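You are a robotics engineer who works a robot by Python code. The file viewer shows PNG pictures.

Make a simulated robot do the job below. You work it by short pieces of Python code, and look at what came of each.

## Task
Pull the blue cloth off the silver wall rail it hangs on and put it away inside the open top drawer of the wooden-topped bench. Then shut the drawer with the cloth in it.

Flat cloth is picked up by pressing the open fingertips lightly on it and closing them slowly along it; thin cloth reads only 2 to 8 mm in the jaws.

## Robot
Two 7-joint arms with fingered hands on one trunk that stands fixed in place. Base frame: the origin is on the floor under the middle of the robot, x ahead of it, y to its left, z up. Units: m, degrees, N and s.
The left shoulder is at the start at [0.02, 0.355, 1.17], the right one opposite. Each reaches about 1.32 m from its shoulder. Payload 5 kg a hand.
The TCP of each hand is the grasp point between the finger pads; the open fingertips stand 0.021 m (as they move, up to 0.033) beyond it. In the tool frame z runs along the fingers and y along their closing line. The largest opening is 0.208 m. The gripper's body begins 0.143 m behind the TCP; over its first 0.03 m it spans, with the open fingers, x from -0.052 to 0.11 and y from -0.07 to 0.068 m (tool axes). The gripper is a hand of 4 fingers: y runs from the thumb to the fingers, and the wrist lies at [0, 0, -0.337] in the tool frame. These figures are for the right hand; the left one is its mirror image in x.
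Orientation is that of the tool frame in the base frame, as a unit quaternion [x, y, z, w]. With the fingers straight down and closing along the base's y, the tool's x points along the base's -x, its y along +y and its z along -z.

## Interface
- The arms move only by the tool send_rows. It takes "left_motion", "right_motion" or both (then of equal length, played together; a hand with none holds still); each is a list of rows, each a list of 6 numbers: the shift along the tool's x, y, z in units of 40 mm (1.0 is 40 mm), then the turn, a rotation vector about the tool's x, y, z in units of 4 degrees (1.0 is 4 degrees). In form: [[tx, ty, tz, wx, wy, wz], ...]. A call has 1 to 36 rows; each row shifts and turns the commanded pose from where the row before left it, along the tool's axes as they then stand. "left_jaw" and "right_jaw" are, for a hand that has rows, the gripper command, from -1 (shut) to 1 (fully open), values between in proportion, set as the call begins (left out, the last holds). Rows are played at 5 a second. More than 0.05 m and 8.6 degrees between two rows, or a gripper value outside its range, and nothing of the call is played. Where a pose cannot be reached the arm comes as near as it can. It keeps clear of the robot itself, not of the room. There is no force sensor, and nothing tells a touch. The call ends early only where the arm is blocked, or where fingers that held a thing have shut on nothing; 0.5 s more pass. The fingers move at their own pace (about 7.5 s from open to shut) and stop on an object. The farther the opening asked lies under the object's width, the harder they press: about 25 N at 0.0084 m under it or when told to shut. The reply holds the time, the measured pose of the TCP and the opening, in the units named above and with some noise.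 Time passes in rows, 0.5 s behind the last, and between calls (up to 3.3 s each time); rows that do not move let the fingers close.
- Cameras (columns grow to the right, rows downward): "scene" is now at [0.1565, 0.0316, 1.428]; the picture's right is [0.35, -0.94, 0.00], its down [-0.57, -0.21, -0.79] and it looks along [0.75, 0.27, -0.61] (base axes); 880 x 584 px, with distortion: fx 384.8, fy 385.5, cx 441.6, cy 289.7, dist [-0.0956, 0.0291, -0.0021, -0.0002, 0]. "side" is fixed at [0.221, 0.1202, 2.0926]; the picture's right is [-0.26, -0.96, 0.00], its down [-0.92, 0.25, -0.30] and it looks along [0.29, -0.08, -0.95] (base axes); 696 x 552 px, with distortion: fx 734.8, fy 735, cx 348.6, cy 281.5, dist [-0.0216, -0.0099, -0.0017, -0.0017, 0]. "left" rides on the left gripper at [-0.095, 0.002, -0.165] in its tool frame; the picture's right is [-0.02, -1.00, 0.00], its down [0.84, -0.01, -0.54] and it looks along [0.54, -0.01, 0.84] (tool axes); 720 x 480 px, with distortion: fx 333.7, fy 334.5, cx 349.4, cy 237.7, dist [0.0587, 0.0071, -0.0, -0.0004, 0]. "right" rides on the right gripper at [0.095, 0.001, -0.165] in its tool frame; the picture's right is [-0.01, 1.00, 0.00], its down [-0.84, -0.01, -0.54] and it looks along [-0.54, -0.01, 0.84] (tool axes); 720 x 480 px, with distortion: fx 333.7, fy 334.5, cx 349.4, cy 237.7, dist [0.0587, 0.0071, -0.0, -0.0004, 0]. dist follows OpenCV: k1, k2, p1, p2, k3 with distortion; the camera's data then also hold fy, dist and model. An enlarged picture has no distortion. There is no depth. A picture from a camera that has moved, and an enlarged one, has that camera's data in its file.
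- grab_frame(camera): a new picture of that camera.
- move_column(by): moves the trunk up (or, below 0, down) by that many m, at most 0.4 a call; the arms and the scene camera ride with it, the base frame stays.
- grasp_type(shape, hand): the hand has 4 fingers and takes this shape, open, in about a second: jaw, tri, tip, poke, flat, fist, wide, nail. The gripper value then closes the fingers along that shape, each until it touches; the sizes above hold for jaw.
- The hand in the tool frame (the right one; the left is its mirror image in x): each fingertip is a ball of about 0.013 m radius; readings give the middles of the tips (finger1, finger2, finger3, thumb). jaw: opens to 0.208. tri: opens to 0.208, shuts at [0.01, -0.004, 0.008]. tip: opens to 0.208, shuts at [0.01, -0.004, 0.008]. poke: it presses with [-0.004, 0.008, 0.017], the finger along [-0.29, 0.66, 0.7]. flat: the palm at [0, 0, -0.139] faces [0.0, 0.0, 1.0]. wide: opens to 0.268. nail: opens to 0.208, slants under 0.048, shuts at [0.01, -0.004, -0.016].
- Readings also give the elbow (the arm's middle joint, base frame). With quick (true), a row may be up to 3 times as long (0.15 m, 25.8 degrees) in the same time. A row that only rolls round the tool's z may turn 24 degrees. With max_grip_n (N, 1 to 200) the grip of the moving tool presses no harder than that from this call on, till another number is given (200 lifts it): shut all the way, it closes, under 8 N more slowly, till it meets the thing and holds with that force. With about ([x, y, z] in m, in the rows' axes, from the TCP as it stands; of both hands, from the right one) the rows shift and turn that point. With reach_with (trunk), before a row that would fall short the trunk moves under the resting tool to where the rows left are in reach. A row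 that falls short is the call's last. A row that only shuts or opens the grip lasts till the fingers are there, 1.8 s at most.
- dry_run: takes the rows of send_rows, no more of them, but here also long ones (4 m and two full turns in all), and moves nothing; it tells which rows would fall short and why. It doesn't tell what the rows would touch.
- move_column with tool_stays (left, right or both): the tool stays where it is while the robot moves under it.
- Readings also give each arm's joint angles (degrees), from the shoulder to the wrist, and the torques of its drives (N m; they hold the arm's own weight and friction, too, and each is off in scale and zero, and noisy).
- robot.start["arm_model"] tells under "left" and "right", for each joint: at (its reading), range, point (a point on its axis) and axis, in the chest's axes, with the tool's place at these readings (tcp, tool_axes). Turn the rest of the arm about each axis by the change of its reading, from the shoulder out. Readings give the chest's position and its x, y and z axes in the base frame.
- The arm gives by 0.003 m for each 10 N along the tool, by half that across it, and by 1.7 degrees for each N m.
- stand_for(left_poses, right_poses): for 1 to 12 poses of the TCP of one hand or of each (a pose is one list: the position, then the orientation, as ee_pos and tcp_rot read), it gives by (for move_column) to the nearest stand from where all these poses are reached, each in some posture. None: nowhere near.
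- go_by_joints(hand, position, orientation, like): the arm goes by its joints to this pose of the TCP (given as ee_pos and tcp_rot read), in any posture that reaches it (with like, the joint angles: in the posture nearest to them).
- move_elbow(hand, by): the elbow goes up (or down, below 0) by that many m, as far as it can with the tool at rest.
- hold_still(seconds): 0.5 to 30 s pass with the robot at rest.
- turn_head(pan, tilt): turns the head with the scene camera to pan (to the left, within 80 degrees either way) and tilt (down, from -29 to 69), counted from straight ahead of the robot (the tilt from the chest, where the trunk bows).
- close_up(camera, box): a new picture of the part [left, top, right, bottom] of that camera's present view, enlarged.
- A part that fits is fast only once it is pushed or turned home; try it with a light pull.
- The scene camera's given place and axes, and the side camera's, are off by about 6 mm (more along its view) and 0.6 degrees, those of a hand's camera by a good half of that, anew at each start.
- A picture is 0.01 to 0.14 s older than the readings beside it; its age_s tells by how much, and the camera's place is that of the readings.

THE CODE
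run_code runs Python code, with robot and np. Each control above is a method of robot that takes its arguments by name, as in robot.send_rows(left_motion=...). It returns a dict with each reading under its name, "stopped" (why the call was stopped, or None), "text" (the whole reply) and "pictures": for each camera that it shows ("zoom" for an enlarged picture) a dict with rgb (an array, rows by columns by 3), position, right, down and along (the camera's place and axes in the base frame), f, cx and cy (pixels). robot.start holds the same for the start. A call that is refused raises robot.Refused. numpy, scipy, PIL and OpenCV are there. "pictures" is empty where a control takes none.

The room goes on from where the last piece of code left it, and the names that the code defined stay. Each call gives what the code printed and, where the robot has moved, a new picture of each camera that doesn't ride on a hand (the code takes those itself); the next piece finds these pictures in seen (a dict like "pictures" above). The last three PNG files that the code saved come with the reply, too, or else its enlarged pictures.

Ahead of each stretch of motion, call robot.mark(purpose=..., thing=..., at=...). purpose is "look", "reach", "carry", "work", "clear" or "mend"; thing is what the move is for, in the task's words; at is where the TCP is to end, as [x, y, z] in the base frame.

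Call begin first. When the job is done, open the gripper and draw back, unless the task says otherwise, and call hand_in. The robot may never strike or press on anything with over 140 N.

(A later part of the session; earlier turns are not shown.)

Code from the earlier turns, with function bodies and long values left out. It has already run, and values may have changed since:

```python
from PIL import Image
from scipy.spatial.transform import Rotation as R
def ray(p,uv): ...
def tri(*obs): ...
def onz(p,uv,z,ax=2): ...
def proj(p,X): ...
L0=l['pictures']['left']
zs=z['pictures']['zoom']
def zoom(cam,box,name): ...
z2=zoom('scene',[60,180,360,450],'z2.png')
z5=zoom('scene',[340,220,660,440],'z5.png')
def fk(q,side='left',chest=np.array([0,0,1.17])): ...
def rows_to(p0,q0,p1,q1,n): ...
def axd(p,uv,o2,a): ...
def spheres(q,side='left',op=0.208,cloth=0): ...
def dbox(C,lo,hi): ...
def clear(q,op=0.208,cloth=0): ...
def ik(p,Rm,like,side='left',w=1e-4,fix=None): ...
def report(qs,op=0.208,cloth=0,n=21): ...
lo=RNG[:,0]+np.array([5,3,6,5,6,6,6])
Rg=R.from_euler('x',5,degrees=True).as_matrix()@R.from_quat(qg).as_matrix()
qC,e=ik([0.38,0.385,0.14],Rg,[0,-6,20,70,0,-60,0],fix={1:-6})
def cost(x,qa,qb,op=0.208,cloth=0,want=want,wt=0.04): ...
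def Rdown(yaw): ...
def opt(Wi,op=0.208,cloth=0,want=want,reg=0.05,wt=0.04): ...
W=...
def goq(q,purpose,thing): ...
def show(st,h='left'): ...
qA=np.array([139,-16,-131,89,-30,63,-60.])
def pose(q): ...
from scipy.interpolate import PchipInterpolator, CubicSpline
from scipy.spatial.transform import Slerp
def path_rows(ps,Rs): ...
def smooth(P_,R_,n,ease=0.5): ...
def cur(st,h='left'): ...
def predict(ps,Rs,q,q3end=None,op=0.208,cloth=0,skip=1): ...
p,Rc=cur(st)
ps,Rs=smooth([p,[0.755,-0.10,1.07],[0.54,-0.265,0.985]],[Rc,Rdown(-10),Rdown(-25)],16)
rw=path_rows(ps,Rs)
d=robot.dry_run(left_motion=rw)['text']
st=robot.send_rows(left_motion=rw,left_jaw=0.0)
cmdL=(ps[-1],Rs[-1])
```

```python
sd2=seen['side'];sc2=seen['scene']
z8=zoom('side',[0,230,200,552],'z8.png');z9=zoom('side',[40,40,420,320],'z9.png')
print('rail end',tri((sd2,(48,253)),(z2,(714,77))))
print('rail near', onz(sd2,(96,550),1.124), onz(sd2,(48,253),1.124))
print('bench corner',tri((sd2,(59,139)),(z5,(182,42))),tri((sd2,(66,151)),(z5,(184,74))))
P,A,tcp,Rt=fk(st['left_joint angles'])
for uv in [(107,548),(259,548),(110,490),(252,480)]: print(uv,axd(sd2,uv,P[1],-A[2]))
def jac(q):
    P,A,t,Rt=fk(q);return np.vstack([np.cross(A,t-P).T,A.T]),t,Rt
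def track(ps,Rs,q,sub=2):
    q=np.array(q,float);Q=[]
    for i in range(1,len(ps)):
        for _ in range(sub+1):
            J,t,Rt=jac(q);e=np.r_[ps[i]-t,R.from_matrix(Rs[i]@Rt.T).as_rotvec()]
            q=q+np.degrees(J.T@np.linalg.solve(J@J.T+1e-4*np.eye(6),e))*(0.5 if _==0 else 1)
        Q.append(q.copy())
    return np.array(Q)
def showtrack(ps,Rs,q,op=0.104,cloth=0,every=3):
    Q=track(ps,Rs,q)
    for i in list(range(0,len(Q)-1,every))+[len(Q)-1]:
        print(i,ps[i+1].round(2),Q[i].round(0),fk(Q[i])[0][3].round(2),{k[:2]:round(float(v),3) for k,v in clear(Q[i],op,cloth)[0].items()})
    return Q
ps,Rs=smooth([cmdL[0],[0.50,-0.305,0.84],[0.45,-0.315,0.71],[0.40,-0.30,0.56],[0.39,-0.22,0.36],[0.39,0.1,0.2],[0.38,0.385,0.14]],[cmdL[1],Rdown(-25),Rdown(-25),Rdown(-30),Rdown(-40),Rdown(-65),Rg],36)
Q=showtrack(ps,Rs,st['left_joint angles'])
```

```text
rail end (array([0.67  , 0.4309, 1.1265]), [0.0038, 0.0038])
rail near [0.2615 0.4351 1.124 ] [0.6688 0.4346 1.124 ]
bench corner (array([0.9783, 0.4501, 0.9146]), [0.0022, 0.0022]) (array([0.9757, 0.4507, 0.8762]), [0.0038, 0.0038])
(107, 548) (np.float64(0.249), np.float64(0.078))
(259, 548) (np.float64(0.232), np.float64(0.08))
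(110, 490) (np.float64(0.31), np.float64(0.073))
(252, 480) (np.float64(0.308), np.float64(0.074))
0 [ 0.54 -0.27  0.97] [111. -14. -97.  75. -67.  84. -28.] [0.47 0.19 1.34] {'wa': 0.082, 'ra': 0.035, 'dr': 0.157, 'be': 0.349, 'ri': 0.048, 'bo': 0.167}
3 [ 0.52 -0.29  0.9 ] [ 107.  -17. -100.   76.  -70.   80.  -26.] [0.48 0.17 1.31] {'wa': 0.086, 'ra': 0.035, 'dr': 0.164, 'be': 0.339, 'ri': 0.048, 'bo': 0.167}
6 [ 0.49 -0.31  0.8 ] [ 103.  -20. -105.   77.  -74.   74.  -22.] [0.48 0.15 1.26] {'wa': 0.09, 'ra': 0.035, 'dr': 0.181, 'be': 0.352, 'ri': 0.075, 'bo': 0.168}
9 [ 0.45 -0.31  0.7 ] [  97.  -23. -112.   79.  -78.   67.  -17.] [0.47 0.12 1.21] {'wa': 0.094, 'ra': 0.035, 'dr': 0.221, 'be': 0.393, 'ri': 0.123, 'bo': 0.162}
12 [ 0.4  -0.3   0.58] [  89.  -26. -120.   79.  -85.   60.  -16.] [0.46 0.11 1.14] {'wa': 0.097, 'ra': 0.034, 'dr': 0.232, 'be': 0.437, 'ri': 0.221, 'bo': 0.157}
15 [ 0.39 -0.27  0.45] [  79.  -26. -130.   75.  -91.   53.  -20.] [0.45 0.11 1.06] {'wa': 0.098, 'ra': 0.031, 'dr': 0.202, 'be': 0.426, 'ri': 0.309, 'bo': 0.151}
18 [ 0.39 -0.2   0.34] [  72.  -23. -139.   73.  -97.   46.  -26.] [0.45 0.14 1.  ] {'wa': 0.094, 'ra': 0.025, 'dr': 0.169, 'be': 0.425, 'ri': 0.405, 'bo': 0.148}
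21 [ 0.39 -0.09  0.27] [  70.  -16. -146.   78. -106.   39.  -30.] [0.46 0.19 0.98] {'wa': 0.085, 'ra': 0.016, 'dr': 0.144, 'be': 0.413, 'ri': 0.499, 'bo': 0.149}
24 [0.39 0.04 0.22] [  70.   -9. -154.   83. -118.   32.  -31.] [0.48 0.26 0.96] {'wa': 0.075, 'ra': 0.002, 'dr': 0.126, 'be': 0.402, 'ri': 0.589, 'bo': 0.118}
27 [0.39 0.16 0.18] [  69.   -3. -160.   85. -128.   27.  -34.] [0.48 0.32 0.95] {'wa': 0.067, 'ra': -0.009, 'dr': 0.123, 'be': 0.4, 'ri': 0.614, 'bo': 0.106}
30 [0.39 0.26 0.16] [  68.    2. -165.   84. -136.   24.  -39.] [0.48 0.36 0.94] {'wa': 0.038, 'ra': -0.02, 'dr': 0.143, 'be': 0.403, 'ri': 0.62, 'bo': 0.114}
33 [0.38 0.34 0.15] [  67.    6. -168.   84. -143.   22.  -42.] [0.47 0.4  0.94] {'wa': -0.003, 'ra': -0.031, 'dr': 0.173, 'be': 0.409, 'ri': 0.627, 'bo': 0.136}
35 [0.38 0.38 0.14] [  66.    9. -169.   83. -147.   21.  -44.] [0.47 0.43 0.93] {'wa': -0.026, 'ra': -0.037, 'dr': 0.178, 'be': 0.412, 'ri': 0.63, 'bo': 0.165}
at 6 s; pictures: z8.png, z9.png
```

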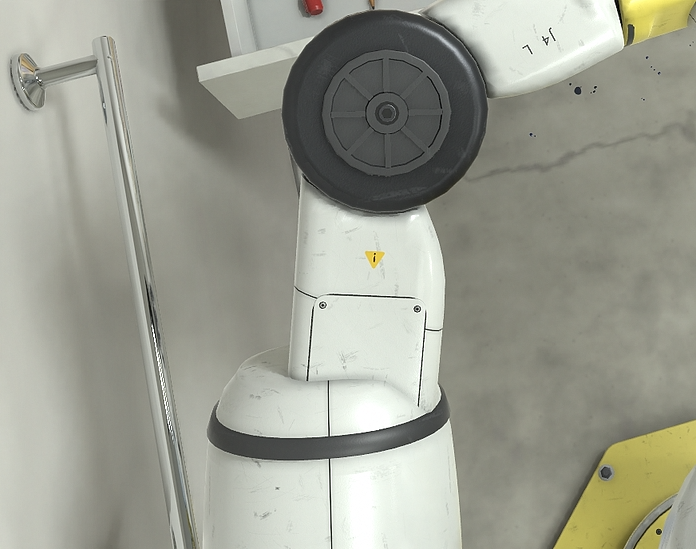

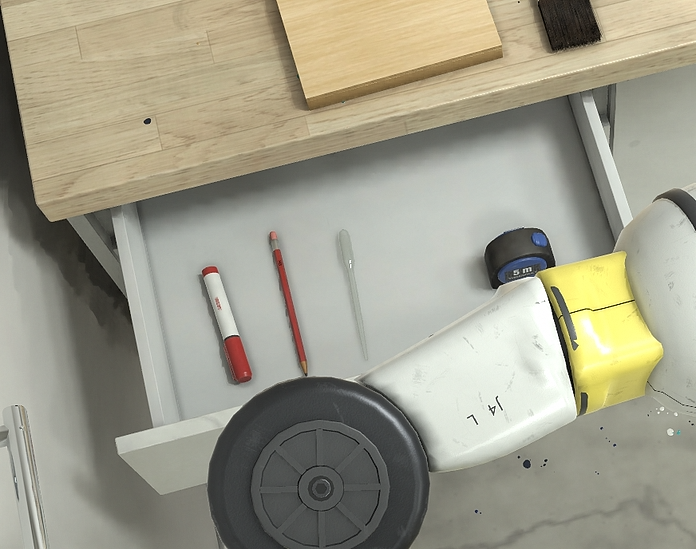

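```python
qn=np.array(st['left_joint angles'])
want=dict(wall=0.04,rail=0.019,drawer=0.06,bench=0.07,right=0.045,body=0.04)
lo[1]=-19
Wa=opt([qn,[55,-18.5,-115,62,-10,-5,-30],[10,-2,-55,77,14,-80,-18],qC],op=0.104,want=want,wt=0.04,reg=0.05)
Wb=opt([qn,[45,-18.5,-95,62,-10,-20,-25],qC],op=0.104,want=want,wt=0.02,reg=0.03)
```

```text
0.016129409324759685
to [  54.9  -19.  -141.    47.9  -10.5   -9.5  -27. ] [ 0.535 -0.355  0.274] z [ 0.23 -0.65 -0.73] elbow [0.391 0.167 0.874]
    {'wall': 0.081, 'rail': 0.018, 'drawer': 0.059, 'bench': 0.267, 'right': 0.044, 'body': 0.102} dev 0.116 sink 0.0 maxtilt 47
to [ 10.8   4.1 -58.5  71.   15.3 -75.3 -17.2] [0.375 0.002 0.168] z [-0.07 -0.01 -1.  ] elbow [0.135 0.36  0.672]
    {'wall': 0.04, 'rail': 0.019, 'drawer': 0.177, 'bench': 0.338, 'right': 0.534, 'body': 0.043} dev 0.034 sink 0.0 maxtilt 46
to [-11.9  -6.    7.3  83.3  -9.8 -70.2  -5.1] [0.38  0.385 0.14 ] z [-0.    0.09 -1.  ] elbow [-0.049  0.307  0.666]
    {'wall': 0.04, 'rail': 0.031, 'drawer': 0.279, 'bench': 0.392, 'right': 0.615, 'body': 0.049} dev 0.095 sink 0.0 maxtilt 6
0.17590633966335809
to [  44.8  -16.7 -110.5   34.9  -75.   -41.7  -21.4] [ 0.766 -0.384  0.522] z [ 0.74 -0.68 -0.03] elbow [0.347 0.175 0.821]
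    {'wall': 0.081, 'rail': 0.015, 'drawer': 0.027, 'bench': 0.119, 'right': 0.011, 'body': 0.064} dev 0.18 sink 0.0 maxtilt 88
to [-11.9  -6.    7.3  83.3  -9.8 -70.2  -5.1] [0.38  0.385 0.14 ] z [-0.    0.09 -1.  ] elbow [-0.049  0.307  0.666]
    {'wall': 0.046, 'rail': 0.023, 'drawer': 0.162, 'bench': 0.145, 'right': 0.486, 'body': -0.019} dev 0.112 sink 0.0 maxtilt 88
at 6 s; pictures: none, as the robot has not moved
```

```python
qM=np.array([50,-17.5,-130,52,-8,-14,-27.]);qB2=np.array([8,1,-52,73,12,-77,-15.])
report([qn,qM,qB2,qC],op=0.104,n=31)
try: st=goq(qM,'reach','blue cloth')
except robot.Refused as e: print('refused',e)
```

```text
to [  50.   -17.5 -130.    52.    -8.   -14.   -27. ] [ 0.473 -0.414  0.303] z [ 0.22 -0.71 -0.67] elbow [0.37  0.175 0.845]
    {'wall': 0.081, 'rail': 0.016, 'drawer': 0.077, 'bench': 0.286, 'right': 0.041, 'body': 0.084} dev 0.138 sink 0.0 maxtilt 56
to [  8.   1. -52.  73.  12. -77. -15.] [ 0.386 -0.027  0.192] z [-0.06 -0.06 -1.  ] elbow [0.114 0.335 0.668]
    {'wall': 0.057, 'rail': 0.021, 'drawer': 0.206, 'bench': 0.396, 'right': 0.544, 'body': 0.024} dev 0.04 sink 0.0 maxtilt 49
to [-11.9  -6.    7.3  83.3  -9.8 -70.2  -5.1] [0.38  0.385 0.14 ] z [-0.    0.09 -1.  ] elbow [-0.049  0.307  0.666]
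    {'wall': 0.046, 'rail': 0.037, 'drawer': 0.277, 'bench': 0.397, 'right': 0.615, 'body': 0.049} dev 0.08 sink 0.0 maxtilt 6
stopped None
time: 11.1
left_ee_pos: [0.4742, -0.4129, 0.304]
left_tcp_rot: [-0.593, 0.695, -0.375, -0.157]
left_opening: 0.1041
left_shape: jaw
left_fingertips: [[-0.0293, 0.0658, 0.0078], [0.0292, 0.0648, 0.0084], [0.0291, -0.0656, 0.0079], [-0.0292, -0.0647, 0.0086]]
left_joint angles: [49.9, -17.3, -129.7, 52.2, -8.5, -14.5, -27.1]
left_joint torques: [41.64, -26.78, 18.62, 6.71, -1.03, 0.16, -0.12]
left_elbow: [0.3681, 0.1755, 0.8459]
chest position: [-0.0003, 0.0003, 1.1709]
at 11 s; pictures: scene, side
```

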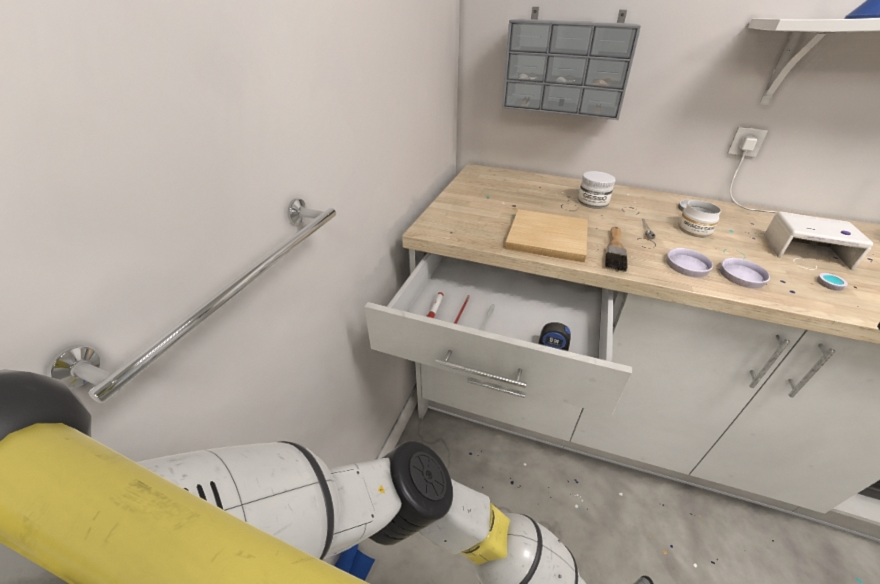

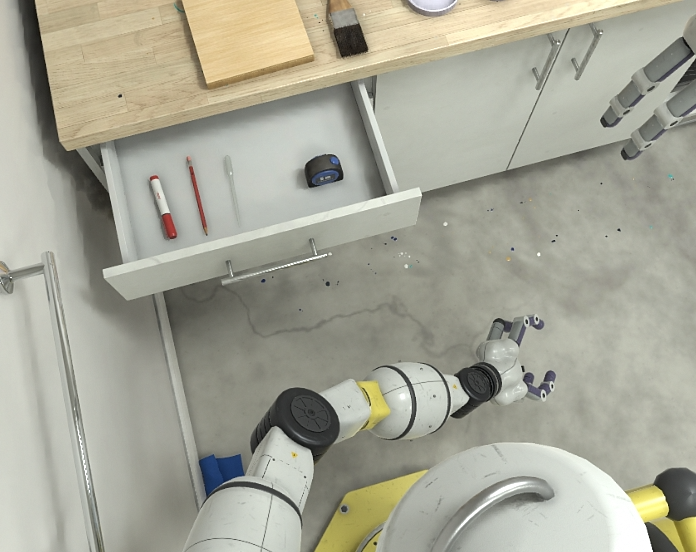

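```python
sc3=seen['scene'];sd3=seen['side']
print(onz(sc3,(95,396),0.431,1));RAILX=0.235
qn=np.array(st['left_joint angles'])
qC,e=ik([0.382,0.395,0.12],Rg,qC,fix={1:-5});print(qC,e)
report([qn,qC],op=0.104,n=31)
for q in np.linspace(qn,qC,9): print(fk(q)[2].round(3))
zd_sc=zoom('scene',[340,220,660,440],'z5.png');zd_sd=zoom('side',[80,40,440,320],'z6.png')
```

```text
[0.2428 0.431  1.127 ]
[-10.73042043  -5.0000026    7.63516955  79.62660254  -9.06068567
 -67.8119833   -5.08295109] 3.433944733264734e-09
to [-10.7  -5.    7.6  79.6  -9.1 -67.8  -5.1] [0.382 0.395 0.12 ] z [-0.    0.09 -1.  ] elbow [-0.038  0.316  0.664]
    {'wall': 0.036, 'rail': 0.075, 'drawer': 0.199, 'bench': 0.235, 'right': 0.476, 'body': -0.014} dev 0.222 sink 0.0 maxtilt 56
[ 0.475 -0.413  0.304]
[ 0.463 -0.475  0.369]
[ 0.501 -0.486  0.42 ]
[ 0.566 -0.44   0.435]
[ 0.628 -0.339  0.407]
[ 0.657 -0.19   0.341]
[ 0.632 -0.007  0.254]
[0.539 0.195 0.172]
[0.382 0.395 0.12 ]
at 11 s; pictures: z5.png, z6.png
```

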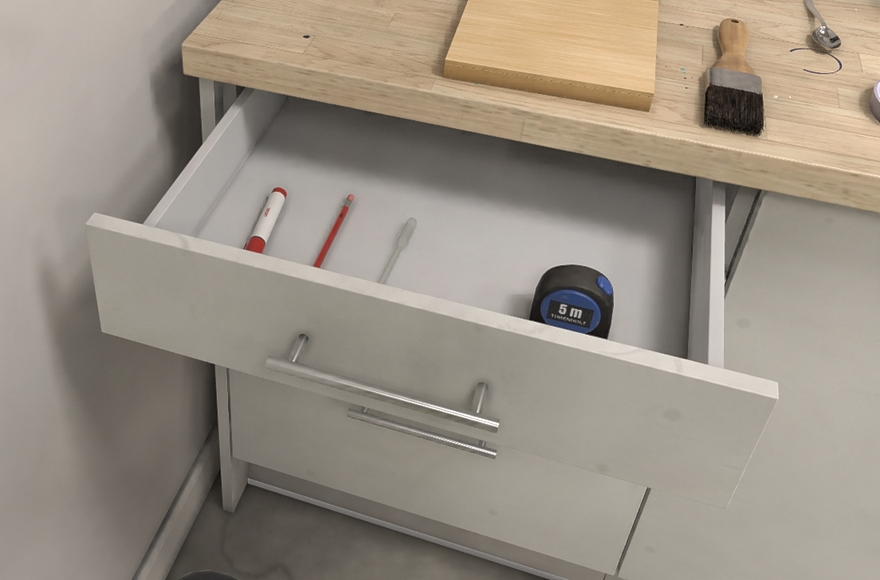

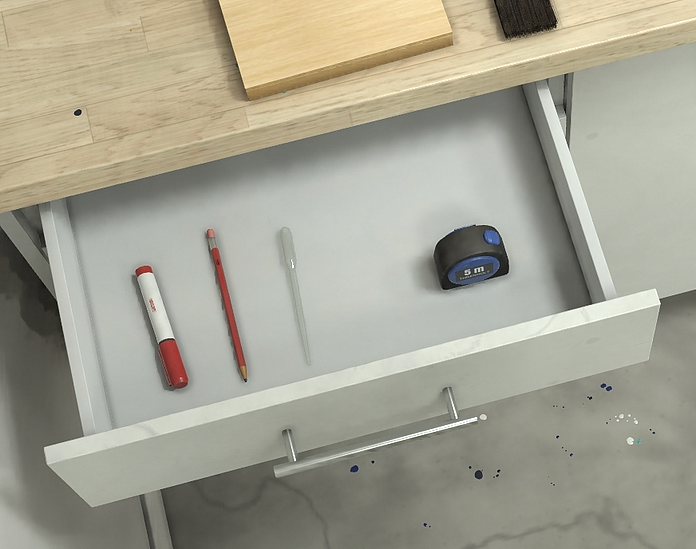

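```python
qB2=np.array([5,2,-42,74,11,-76,-12.])
report([qn,qB2,qC],op=0.104,n=31)
def grab(cam,name):
    p=robot.grab_frame(camera=cam)['pictures'][cam];Image.fromarray(p['rgb']).save(name);return p
st=goq(qB2,'reach','blue cloth')
H1=grab('left','h1.png')
assert st['stopped'] is None and np.abs(np.array(st['left_joint angles'])-qB2).max()<4
try:
    st=goq(qC,'reach','blue cloth');H2=grab('left','h2.png')
except robot.Refused as e: print('refused',e)
```

```text
to [  5.   2. -42.  74.  11. -76. -12.] [0.414 0.031 0.182] z [-0.06 -0.08 -0.99] elbow [0.092 0.348 0.664]
    {'wall': 0.052, 'rail': 0.075, 'drawer': 0.206, 'bench': 0.381, 'right': 0.545, 'body': 0.024} dev 0.056 sink 0.0 maxtilt 50
to [-10.7  -5.    7.6  79.6  -9.1 -67.8  -5.1] [0.382 0.395 0.12 ] z [-0.    0.09 -1.  ] elbow [-0.038  0.316  0.664]
    {'wall': 0.036, 'rail': 0.132, 'drawer': 0.284, 'bench': 0.397, 'right': 0.616, 'body': 0.057} dev 0.059 sink 0.0 maxtilt 6
stopped None
time: 15.3
left_ee_pos: [0.4132, 0.0315, 0.182]
left_tcp_rot: [0.942, 0.331, -0.042, 0.03]
left_opening: 0.1041
left_shape: jaw
left_fingertips: [[-0.0293, 0.0658, 0.0078], [0.0292, 0.0648, 0.0084], [0.0291, -0.0656, 0.0079], [-0.0292, -0.0647, 0.0086]]
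left_joint angles: [5.0, 2.1, -42.1, 74.1, 11.2, -75.9, -12.1]
left_joint torques: [25.53, -15.41, 4.37, 26.28, 0.34, 0.03, -0.07]
left_elbow: [0.0921, 0.3483, 0.6646]
chest position: [-0.0004, 0.0002, 1.1705]
stopped None
time: 18.0
left_ee_pos: [0.3819, 0.394, 0.1218]
left_tcp_rot: [0.706, 0.707, 0.031, -0.03]
left_opening: 0.1041
left_shape: jaw
left_fingertips: [[-0.0293, 0.0658, 0.0078], [0.0292, 0.0648, 0.0084], [0.0291, -0.0656, 0.0079], [-0.0292, -0.0647, 0.0086]]
left_joint angles: [-10.8, -4.7, 7.3, 79.7, -8.6, -67.7, -4.9]
left_joint torques: [16.71, -0.38, 0.51, 23.74, -0.42, 0.05, -0.09]
left_elbow: [-0.0406, 0.3208, 0.6659]
chest position: [-0.0004, 0.0003, 1.1709]
at 18 s; pictures: scene, side, h1.png, h2.png
```

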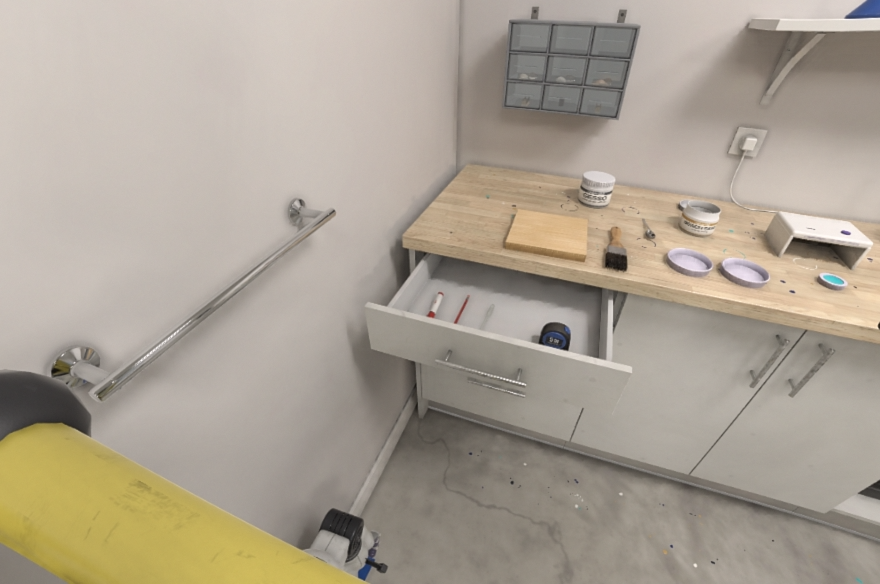

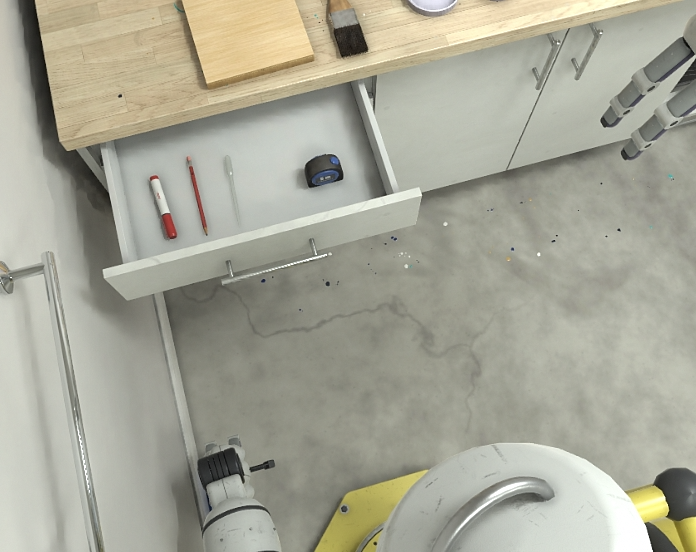

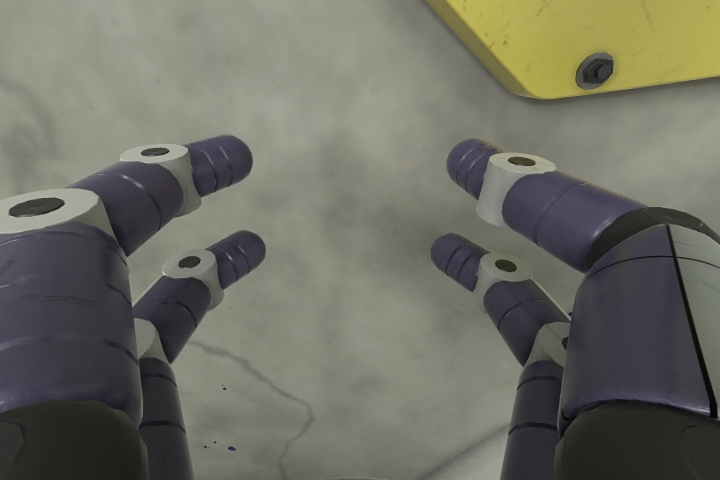

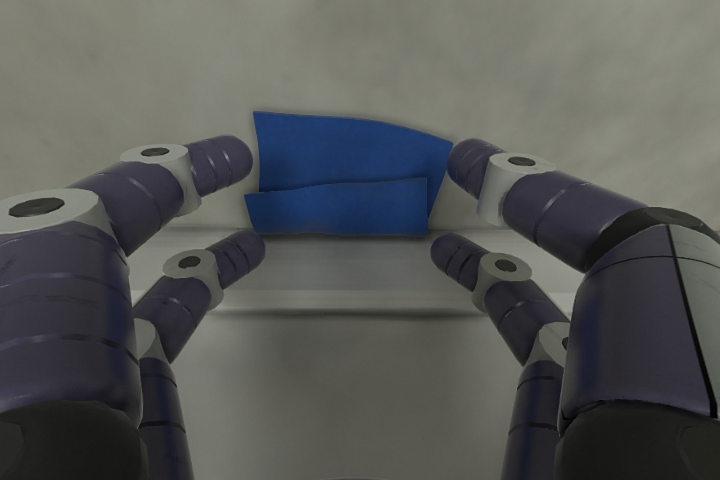

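```python
print({k:v for k,v in H2.items() if k!='rgb'})
for uv,uz in [((253,111),(394,143)),((453,143),(415,403)),((426,236),(270,423)),((254,234),(218,172)),((244,194),(281,143)),((427,177),(362,386))]:
    print(uv,onz(H2,uv,0.002),tri((H2,uv),(zs,uz)))
print('skirt bottom',onz(H2,(470,229),0),onz(H2,(190,228),0))
print('skirt top front',onz(H2,(340,291),0.483,1),'back',onz(H2,(340,312),0.5,1))
print('edge',[onz(H2,uv,0.002) for uv in [(300,115),(350,119),(400,126),(425,134)]])
zc=zoom('left',[220,80,490,260],'zc.png')
for tilt,y in ((5,0.42),(3,0.42),(2,0.418)):
    Rq=R.from_euler('x',tilt,degrees=True).as_matrix()@Rdown(-90)
    p,Rc=cur(st);ps,Rs=smooth([p,[0.38,y,0.06],[0.38,y,0.022]],[Rc,Rq,Rq],8)
    Q=showtrack(ps,Rs,st['left_joint angles'],every=10)
    S=spheres(Q[-1],op=0.104)[0];print((0.5-S[:,1]-S[:,3]).round(3))
```

```text
{'position': array([0.3822, 0.2873, 0.2769]), 'right': array([-0.9999, -0.0124, -0.0035]), 'down': array([-0.0119,  0.7938,  0.608 ]), 'along': array([-0.0047,  0.6081, -0.7939]), 'f': 333.7, 'cx': 349.4, 'cy': 237.7, 'fy': 334.5, 'dist': array([ 0.0587,  0.0071, -0.    , -0.0004,  0.    ]), 'model': 'radial', 'age_s': 0.042}
(253, 111) [0.4589 0.3722 0.002 ] (array([0.4508, 0.3638, 0.0299]), [0.0004, 0.0004])
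(453, 143) [0.2943 0.396  0.002 ] (array([ 2.916e-01,  3.939e-01, -2.000e-04]), [0.0036, 0.0036])
(426, 236) [0.3017 0.4945 0.002 ] (array([0.3037, 0.4829, 0.0155]), [0.0024, 0.0024])
(254, 234) [0.4784 0.4946 0.002 ] (array([0.467 , 0.4788, 0.0246]), [0.0037, 0.0037])
(244, 194) [0.4801 0.4478 0.002 ] (array([0.4719, 0.4362, 0.0227]), [0.001, 0.001])
(427, 177) [0.3111 0.4277 0.002 ] (array([0.3106, 0.4225, 0.0083]), [0.0028, 0.0028])
skirt bottom [0.2582 0.4864 0.    ] [0.5418 0.4895 0.    ]
skirt top front [0.3879 0.483  0.0912] back [0.3878 0.5    0.0981]
edge [array([0.4218, 0.3744, 0.002 ]), array([0.3816, 0.3769, 0.002 ]), array([0.3404, 0.382 , 0.002 ]), array([0.319 , 0.3885, 0.002 ])]
0 [0.38 0.4  0.11] [-11.  -4.   8.  79.  -8. -67.  -5.] [-0.04  0.32  0.66] {'wa': 0.031, 'ra': 0.155, 'dr': 0.378, 'be': 0.481, 'ri': 0.617, 'bo': 0.061}
7 [0.38 0.42 0.02] [ -4.  -2.   8.  59.  -8. -54.  -4.] [0.02 0.34 0.66] {'wa': 0.011, 'ra': 0.146, 'dr': 0.442, 'be': 0.483, 'ri': 0.62, 'bo': 0.08}
[0.065 0.066 0.067 0.068 0.069 0.07  0.072 0.073 0.074 0.084 0.057 0.106
 0.087 0.083 0.054 0.048 0.049 0.044 0.059 0.011 0.154 0.09  0.093 0.09
 0.093 0.03  0.035 0.03  0.035]
0 [0.38 0.4  0.11] [-11.  -4.   8.  79.  -8. -67.  -5.] [-0.04  0.32  0.66] {'wa': 0.03, 'ra': 0.155, 'dr': 0.378, 'be': 0.481, 'ri': 0.617, 'bo': 0.062}
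7 [0.38 0.42 0.02] [ -4.  -1.   9.  59.  -5. -55.  -6.] [0.02 0.35 0.66] {'wa': 0.004, 'ra': 0.145, 'dr': 0.442, 'be': 0.483, 'ri': 0.621, 'bo': 0.084}
[0.065 0.065 0.066 0.067 0.068 0.068 0.069 0.07  0.07  0.08  0.052 0.101
 0.08  0.075 0.045 0.038 0.039 0.033 0.049 0.004 0.149 0.088 0.094 0.088
 0.094 0.028 0.036 0.028 0.036]
0 [0.38 0.4  0.11] [-11.  -4.   8.  79.  -8. -67.  -5.] [-0.04  0.32  0.66] {'wa': 0.03, 'ra': 0.155, 'dr': 0.378, 'be': 0.481, 'ri': 0.617, 'bo': 0.062}
7 [0.38 0.42 0.02] [ -4.  -1.   9.  59.  -3. -55.  -8.] [0.02 0.35 0.66] {'wa': 0.003, 'ra': 0.145, 'dr': 0.442, 'be': 0.483, 'ri': 0.621, 'bo': 0.085}
[0.064 0.065 0.066 0.066 0.067 0.068 0.068 0.069 0.07  0.079 0.05  0.099
 0.078 0.073 0.042 0.035 0.036 0.029 0.046 0.003 0.148 0.089 0.096 0.089
 0.096 0.029 0.038 0.029 0.038]
at 18 s; pictures: zc.png
```

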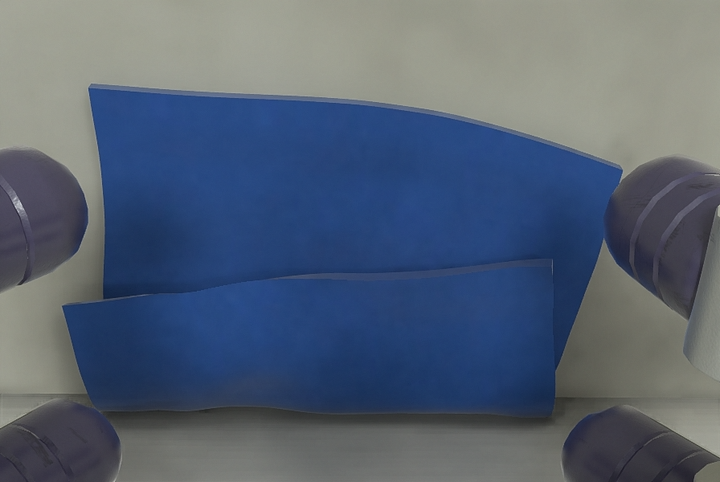

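```python
Rq=R.from_euler('x',2.5,degrees=True).as_matrix()@Rdown(-90)
p,Rc=fk(qC)[2:]
print(p,cur(st)[0])
pg=np.array([0.381,0.426,0.0245])
ps,Rs=smooth([p,[0.381,0.423,0.06],pg],[Rc,Rq,Rq],9,ease=0.9)
robot.mark(purpose='reach',thing='blue cloth',at=[float(x) for x in pg])
st=robot.send_rows(left_motion=path_rows(ps,Rs),left_jaw=-0.05);show(st)
cmdL=(ps[-1],Rs[-1])
def tips(st,h='left'):
    p,Rc=cur(st,h);return (p+np.array(st[h+'_fingertips'])@Rc.T).round(4)
print(tips(st));H3=grab('left','h3.png')
```

```text
[0.382 0.395 0.12 ] [0.3819 0.394  0.1218]
rows 9 max step 0.01598344627116986 0.6171020099173652
stopped None
time: 20.2
left_ee_pos: [0.3803, 0.4257, 0.0265]
left_tcp_rot: [0.707, 0.707, 0.015, -0.016]
left_opening: 0.0987
left_shape: jaw
left_fingertips: [[-0.0299, 0.0622, 0.0076], [0.0286, 0.0622, 0.0085], [0.029, -0.0617, 0.0078], [-0.0285, -0.0612, 0.0088]]
left_joint angles: [-4.3, -0.8, 9.0, 60.1, -3.3, -55.3, -7.2]
left_joint torques: [16.93, 3.51, 1.46, 18.58, -0.31, 0.16, 0.12]
left_elbow: [0.0196, 0.354, 0.6597]
left joints allow a turn about the tool's z of: [260.0, -120.0]
chest position: [-0.0006, -0.0, 1.171]
[[0.4425 0.3962 0.0175]
 [0.4425 0.4546 0.0192]
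 [0.3186 0.455  0.0201]
 [0.3191 0.3976 0.0165]]
at 20 s; pictures: scene, side, h3.png
```

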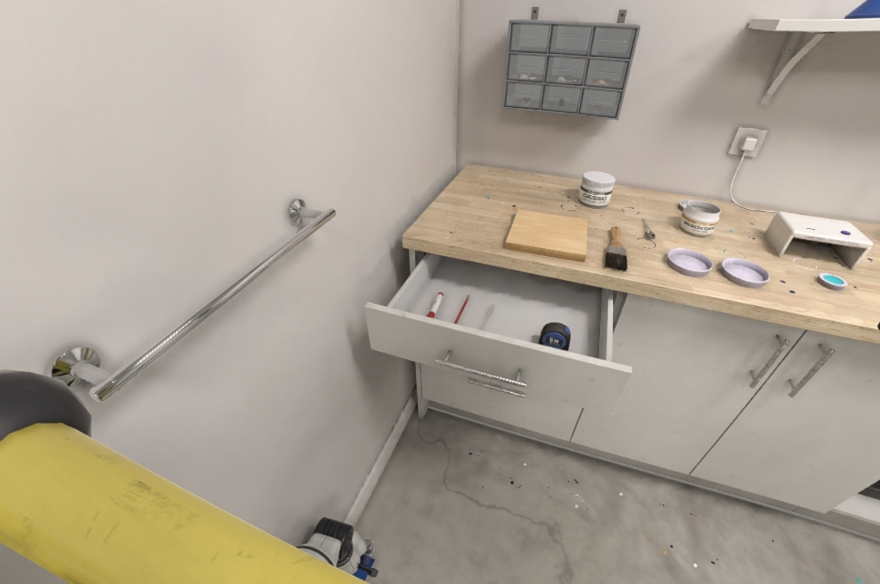

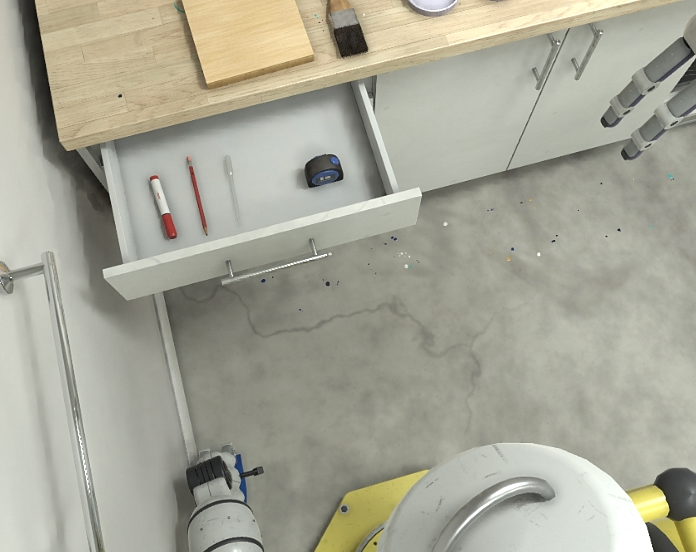

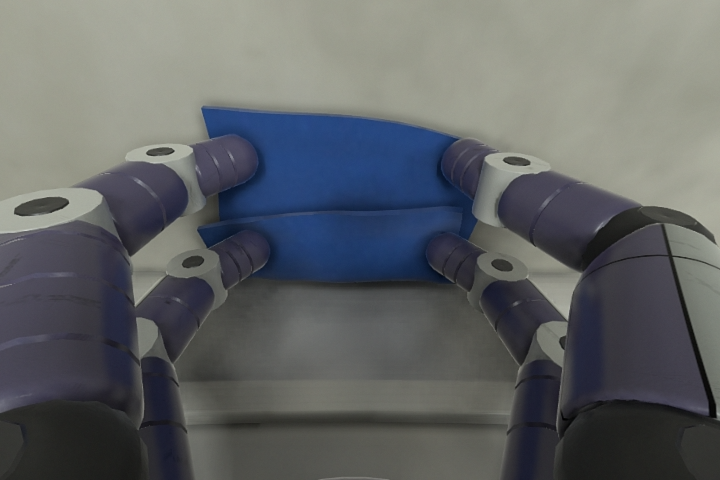

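```python
robot.mark(purpose='reach',thing='blue cloth',at=[0.381,0.426,0.022])
st=robot.send_rows(left_motion=[[0,0,0.003/0.04,0,0,0]]+[[0]*6]*19,left_jaw=-1.0);show(st)
cmdL=(cmdL[0]+cmdL[1][:,2]*0.003,cmdL[1])
print(tips(st));H4=grab('left','h4.png')
```

```text
stopped None
time: 24.2
left_ee_pos: [0.381, 0.4266, 0.0242]
left_tcp_rot: [0.708, 0.706, 0.013, -0.015]
left_opening: 0.0146
left_shape: jaw
left_fingertips: [[-0.0288, 0.0209, 0.0056], [0.0287, 0.0165, 0.0036], [0.0285, -0.0173, 0.0031], [-0.0296, -0.0081, 0.0062]]
left_joint angles: [-4.0, -0.7, 9.0, 59.4, -2.9, -55.1, -7.6]
left_joint torques: [19.51, 3.24, 1.3, 19.78, 0.03, 1.37, -0.01]
left_elbow: [0.0198, 0.355, 0.6589]
left joints allow a turn about the tool's z of: [260.0, -120.0]
chest position: [-0.0006, -0.0, 1.1709]
[[0.4018 0.398  0.0174]
 [0.3976 0.4554 0.0217]
 [0.3638 0.4552 0.0223]
 [0.3728 0.3973 0.0169]]
at 24 s; pictures: scene, side, h4.png
```

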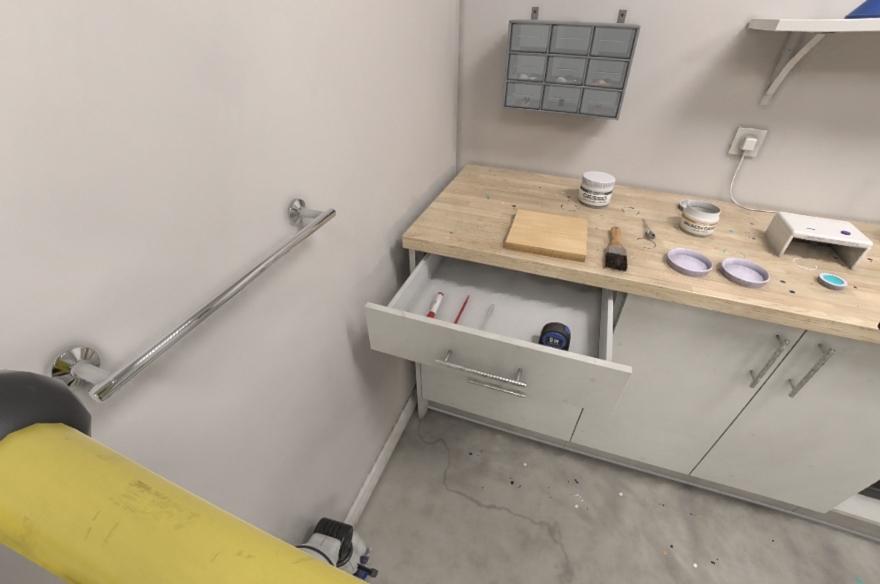

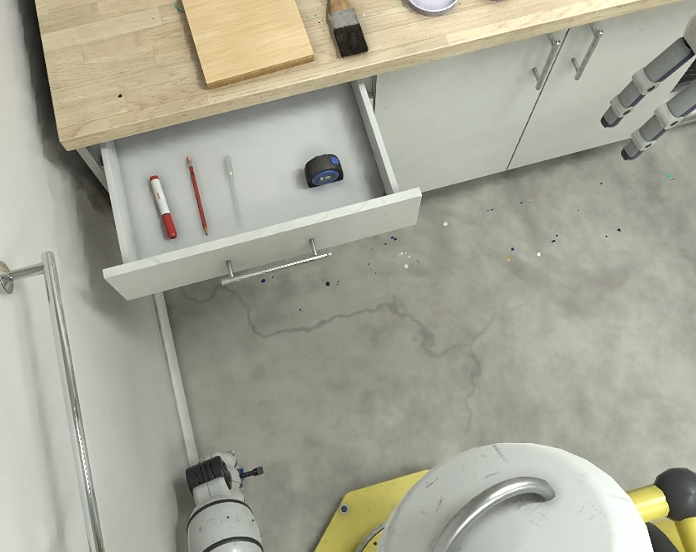

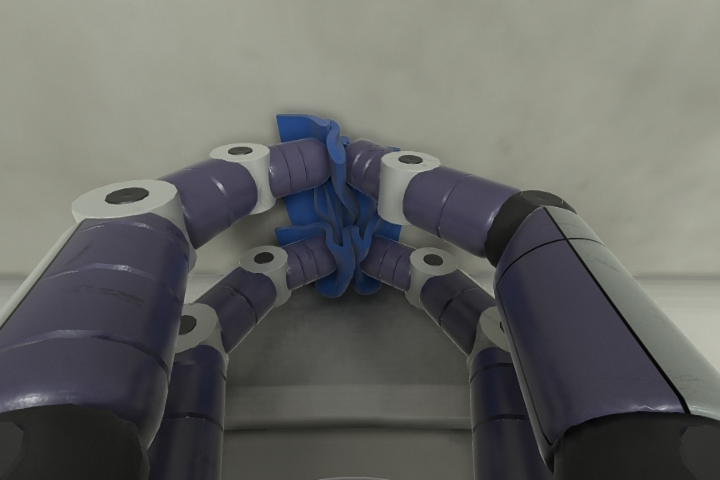

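```python
for nm,a,b,c in [('marker top',(280,190),(143,268),(196,43)),('pencil top',(351,196),(211,230),(253,19)),('pip top',(412,219),(285,228),(316,39)),('pencil tip',None,(246,382),(272,160)),('pip tip',None,(308,364),(315,158)),('marker cap',None,(179,386),(226,152)),('tape btn',(605,285),(492,237),(470,132))]:
    ob=[(zd_sd,b),(L0,c)]+([(zd_sc,a)] if a else []);print(nm,tri(*ob))
print('floor corners',onz(L0,(187,184),0.775),onz(L0,(501,187),0.775))
print('tape',[onz(L0,uv,z_) for uv,z_ in [((417,130),0.80),((420,108),0.775),((470,108),0.775),((477,122),0.81),((445,146),0.83)]])
print('front inner top',onz(L0,(125,226),0.876),onz(L0,(559,229),0.876),'outer',onz(L0,(127,236),0.876),onz(L0,(557,238),0.876))
print('box front wall',onz(L0,(163,208),0.86),onz(L0,(520,209),0.86))
print('bench edge',onz(L0,(400,4),0.914),onz(zd_sd,(350,113),0.914),onz(zd_sc,(523,119),0.914))
def Rt_(tilt,yaw=-90,head=0): # tilt forward, then heading about z
    return R.from_euler('z',head,degrees=True).as_matrix()@R.from_euler('y',-tilt,degrees=True).as_matrix()@Rdown(yaw)
qn=np.array(st['left_joint angles'])
ps,Rs=smooth([cmdL[0],[0.383,0.41,0.08],[0.48,0.2,0.42],[0.57,0.08,0.82],[0.68,0.07,1.0],[0.84,0.11,0.98],[0.875,0.115,0.82]],[cmdL[1],cmdL[1],Rt_(18),Rt_(52),Rt_(62),Rt_(35),Rt_(12)],48)
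Q=showtrack(ps,Rs,qn,op=0.015)
```

```text
marker top (array([0.9382, 0.3237, 0.7769]), [0.004, 0.0031, 0.0024])
pencil top (array([0.9646, 0.2508, 0.77  ]), [0.0041, 0.0047, 0.0017])
pip top (array([0.9466, 0.1771, 0.771 ]), [0.005, 0.0042, 0.0019])
pencil tip (array([0.7909, 0.252 , 0.7626]), [0.0036, 0.0036])
pip tip (array([0.7943, 0.1873, 0.7592]), [0.003, 0.003])
marker cap (array([0.803 , 0.3171, 0.7672]), [0.0037, 0.0037])
tape btn (array([ 0.8522, -0.0199,  0.8233]), [0.0051, 0.0045, 0.0025])
floor corners [0.7548 0.3864 0.775 ] [ 0.7567 -0.0976  0.775 ]
tape [array([0.8488, 0.0476, 0.8   ]), array([0.8713, 0.0423, 0.775 ]), array([ 0.8714, -0.0253,  0.775 ]), array([ 0.8617, -0.026 ,  0.81  ]), array([0.8369, 0.0152, 0.83  ])]
front inner top [0.739  0.4272 0.876 ] [ 0.7423 -0.1372  0.876 ] outer [0.7237 0.4299 0.876 ] [ 0.7284 -0.1395  0.876 ]
box front wall [0.7577 0.3822 0.86  ] [ 0.7629 -0.0886  0.86  ]
bench edge [0.9792 0.0981 0.914 ] [0.9668 0.0819 0.914 ] [0.9582 0.0835 0.914 ]
0 [0.38 0.42 0.04] [ -5.  -1.   9.  63.  -3. -57.  -7.] [0.01 0.35 0.66] {'wa': 0.0, 'ra': 0.147, 'dr': 0.43, 'be': 0.494, 'ri': 0.621, 'bo': 0.086}
3 [0.38 0.41 0.09] [ -9.  -3.   8.  75.  -4. -64.  -7.] [-0.03  0.34  0.66] {'wa': 0.017, 'ra': 0.153, 'dr': 0.393, 'be': 0.493, 'ri': 0.619, 'bo': 0.073}
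6 [0.39 0.37 0.15] [-14.  -5.   7.  87.  -5. -69.  -6.] [-0.06  0.31  0.67] {'wa': 0.047, 'ra': 0.159, 'dr': 0.362, 'be': 0.493, 'ri': 0.616, 'bo': 0.053}
9 [0.41 0.33 0.22] [-16.  -9.   4.  97.  -8. -72.  -5.] [-0.09  0.28  0.68] {'wa': 0.075, 'ra': 0.164, 'dr': 0.326, 'be': 0.48, 'ri': 0.611, 'bo': 0.027}
12 [0.44 0.27 0.3 ] [-18. -13.   0. 106. -12. -76.  -4.] [-0.1   0.24  0.68] {'wa': 0.08, 'ra': 0.167, 'dr': 0.279, 'be': 0.458, 'ri': 0.603, 'bo': -0.003}
15 [0.47 0.22 0.38] [-18. -17.  -5. 113. -17. -80.  -3.] [-0.1   0.21  0.69] {'wa': 0.085, 'ra': 0.169, 'dr': 0.246, 'be': 0.434, 'ri': 0.592, 'bo': -0.033}
18 [0.49 0.18 0.48] [-19. -20. -11. 122. -22. -81.  -2.] [-0.1   0.18  0.71] {'wa': 0.09, 'ra': 0.171, 'dr': 0.208, 'be': 0.419, 'ri': 0.581, 'bo': -0.058}
21 [0.51 0.14 0.58] [-21. -22. -19. 129. -29. -80.  -1.] [-0.11  0.15  0.72] {'wa': 0.093, 'ra': 0.174, 'dr': 0.175, 'be': 0.41, 'ri': 0.53, 'bo': -0.075}
24 [0.53 0.1  0.69] [-20. -25. -27. 135. -36. -80.   0.] [-0.11  0.13  0.73] {'wa': 0.096, 'ra': 0.174, 'dr': 0.119, 'be': 0.39, 'ri': 0.472, 'bo': -0.105}
27 [0.56 0.08 0.79] [-17. -27. -34. 138. -42. -80.  -0.] [-0.08  0.11  0.74] {'wa': 0.099, 'ra': 0.171, 'dr': 0.08, 'be': 0.365, 'ri': 0.431, 'bo': -0.096}
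30 [0.6  0.07 0.9 ] [ -7. -33. -35. 138. -46. -84.  -5.] [-0.    0.06  0.75] {'wa': 0.106, 'ra': 0.163, 'dr': 0.079, 'be': 0.325, 'ri': 0.383, 'bo': -0.119}
33 [0.66 0.07 0.99] [  4. -39. -30. 134. -46. -85.  -9.] [0.08 0.02 0.79] {'wa': 0.113, 'ra': 0.155, 'dr': 0.099, 'be': 0.273, 'ri': 0.349, 'bo': -0.123}
36 [0.75 0.08 1.  ] [ 22. -46. -11. 122. -45. -92. -15.] [ 0.19 -0.01  0.86] {'wa': 0.12, 'ra': 0.144, 'dr': 0.08, 'be': 0.184, 'ri': 0.344, 'bo': -0.084}
39 [0.84 0.11 0.98] [  44.  -43.    8.  103.  -44. -102.  -15.] [0.31 0.01 0.92] {'wa': 0.117, 'ra': 0.126, 'dr': 0.068, 'be': 0.095, 'ri': 0.374, 'bo': 0.017}
42 [0.86 0.11 0.94] [  51.  -40.   15.   91.  -44. -107.  -13.] [0.35 0.04 0.95] {'wa': 0.114, 'ra': 0.117, 'dr': 0.028, 'be': 0.062, 'ri': 0.388, 'bo': 0.055}
45 [0.87 0.11 0.87] [  53.  -37.   19.   81.  -43. -107.  -10.] [0.37 0.06 0.95] {'wa': 0.111, 'ra': 0.111, 'dr': -0.042, 'be': 0.031, 'ri': 0.395, 'bo': 0.071}
47 [0.88 0.12 0.82] [  54.  -35.   21.   75.  -42. -107.   -9.] [0.38 0.07 0.95] {'wa': 0.109, 'ra': 0.109, 'dr': -0.087, 'be': 0.023, 'ri': 0.402, 'bo': 0.077}
at 24 s; pictures: none, as the robot has not moved
```

```python
PW=[cmdL[0],[0.383,0.412,0.08],[0.49,0.35,0.42],[0.575,0.29,0.82],[0.68,0.225,1.0],[0.84,0.125,0.975]]
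RW=[cmdL[1],cmdL[1],Rt_(18,head=-3),Rt_(52,head=-10),Rt_(60,head=-16),Rt_(32,head=-10)]
ps,Rs=smooth(PW,RW,36,ease=0.35)
Q=showtrack(ps,Rs,qn,op=0.015,cloth=0.07)
rw=path_rows(ps,Rs);print(robot.dry_run(left_motion=rw)['text'])
ps2,Rs2=smooth([ps[-1],[0.86,0.112,0.9],[0.872,0.11,0.81]],[Rs[-1],Rt_(20,head=-4),Rt_(10)],10)
Q2=showtrack(ps2,Rs2,Q[-1],op=0.015)
```

```text
0 [0.38 0.42 0.04] [ -6.  -1.   9.  64.  -3. -58.  -7.] [0.   0.35 0.66] {'wa': 0.002, 'ra': 0.148, 'dr': 0.425, 'be': 0.494, 'ri': 0.621, 'bo': 0.084}
3 [0.39 0.4  0.12] [-12.  -3.   8.  81.  -4. -66.  -8.] [-0.05  0.33  0.66] {'wa': 0.019, 'ra': 0.156, 'dr': 0.378, 'be': 0.494, 'ri': 0.619, 'bo': 0.07}
6 [0.41 0.39 0.21] [-15.  -5.   7.  95.  -3. -72.  -9.] [-0.08  0.32  0.67] {'wa': 0.033, 'ra': 0.161, 'dr': 0.332, 'be': 0.479, 'ri': 0.617, 'bo': 0.058}
9 [0.45 0.37 0.31] [-16.  -6.   6. 107.  -2. -78.  -9.] [-0.09  0.31  0.67] {'wa': 0.048, 'ra': 0.162, 'dr': 0.285, 'be': 0.445, 'ri': 0.616, 'bo': 0.05}
12 [0.49 0.35 0.42] [-15.  -6.   4. 119.  -2. -85. -10.] [-0.08  0.3   0.67] {'wa': 0.062, 'ra': 0.162, 'dr': 0.237, 'be': 0.41, 'ri': 0.614, 'bo': 0.044}
15 [0.51 0.33 0.54] [-16.  -7.   3. 131.  -0. -87. -11.] [-0.08  0.3   0.67] {'wa': 0.072, 'ra': 0.162, 'dr': 0.192, 'be': 0.386, 'ri': 0.614, 'bo': 0.04}
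18 [0.54 0.32 0.66] [-14.  -7.   2. 141.   2. -90. -12.] [-0.06  0.29  0.67] {'wa': 0.073, 'ra': 0.144, 'dr': 0.13, 'be': 0.364, 'ri': 0.613, 'bo': 0.039}
21 [0.56 0.3  0.77] [ -8.  -8.   0. 148.   3. -94. -12.] [-0.01  0.29  0.66] {'wa': 0.073, 'ra': 0.08, 'dr': 0.068, 'be': 0.339, 'ri': 0.612, 'bo': 0.038}
24 [0.6  0.27 0.89] [   5.   -8.   -1.  151.    3. -103.  -12.] [0.1  0.28 0.67] {'wa': 0.074, 'ra': 0.034, 'dr': 0.033, 'be': 0.302, 'ri': 0.605, 'bo': 0.03}
27 [0.65 0.24 0.99] [  21.  -10.   -3.  146.    3. -111.  -11.] [0.24 0.26 0.72] {'wa': 0.077, 'ra': 0.049, 'dr': 0.061, 'be': 0.248, 'ri': 0.559, 'bo': 0.013}
30 [0.72 0.2  1.  ] [  31.  -12.   -6.  134.   -2. -115.   -8.] [0.31 0.24 0.76] {'wa': 0.08, 'ra': 0.091, 'dr': 0.05, 'be': 0.185, 'ri': 0.502, 'bo': 0.036}
33 [0.79 0.15 0.99] [  42.  -15.   -8.  115.   -8. -119.   -3.] [0.37 0.22 0.83] {'wa': 0.083, 'ra': 0.085, 'dr': 0.04, 'be': 0.11, 'ri': 0.436, 'bo': 0.078}
35 [0.84 0.12 0.98] [  48.  -17.   -8.  101.  -10. -118.   -1.] [0.4  0.2  0.87] {'wa': 0.086, 'ra': 0.078, 'dr': 0.025, 'be': 0.061, 'ri': 0.406, 'bo': 0.1}
rows 36 max step 0.045174796740178796 4.789467923336942
left hand would fall short: row 20, 21, 22, 23, 24 (row 20: joint 4 at its end (1 is at the shoulder); short by 0.004 m and 0.0 degrees; another posture of the arm reaches the last pose; with reach_with the robot looks for a place from which the rows are in reach)
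left fingertips at the last pose, as now bent (base frame): [[0.855, 0.093, 0.982], [0.861, 0.151, 0.981], [0.832, 0.156, 0.962], [0.832, 0.097, 0.966]]
0 [0.84 0.12 0.96] [  48.  -17.   -8.   99.  -10. -119.    0.] [0.41 0.2  0.87] {'wa': 0.086, 'ra': 0.078, 'dr': 0.053, 'be': 0.077, 'ri': 0.403, 'bo': 0.101}
3 [0.86 0.11 0.91] [  50.  -18.   -7.   90.  -12. -119.    4.] [0.41 0.19 0.88] {'wa': 0.088, 'ra': 0.078, 'dr': 0.004, 'be': 0.061, 'ri': 0.398, 'bo': 0.104}
6 [0.87 0.11 0.85] [  50.  -19.   -5.   80.  -13. -117.    7.] [0.42 0.19 0.89] {'wa': 0.088, 'ra': 0.077, 'dr': -0.054, 'be': 0.033, 'ri': 0.413, 'bo': 0.107}
9 [0.87 0.11 0.81] [  51.  -19.   -4.   73.  -13. -116.    9.] [0.42 0.19 0.9 ] {'wa': 0.088, 'ra': 0.076, 'dr': -0.089, 'be': 0.024, 'ri': 0.43, 'bo': 0.11}
at 24 s; pictures: scene, side
```

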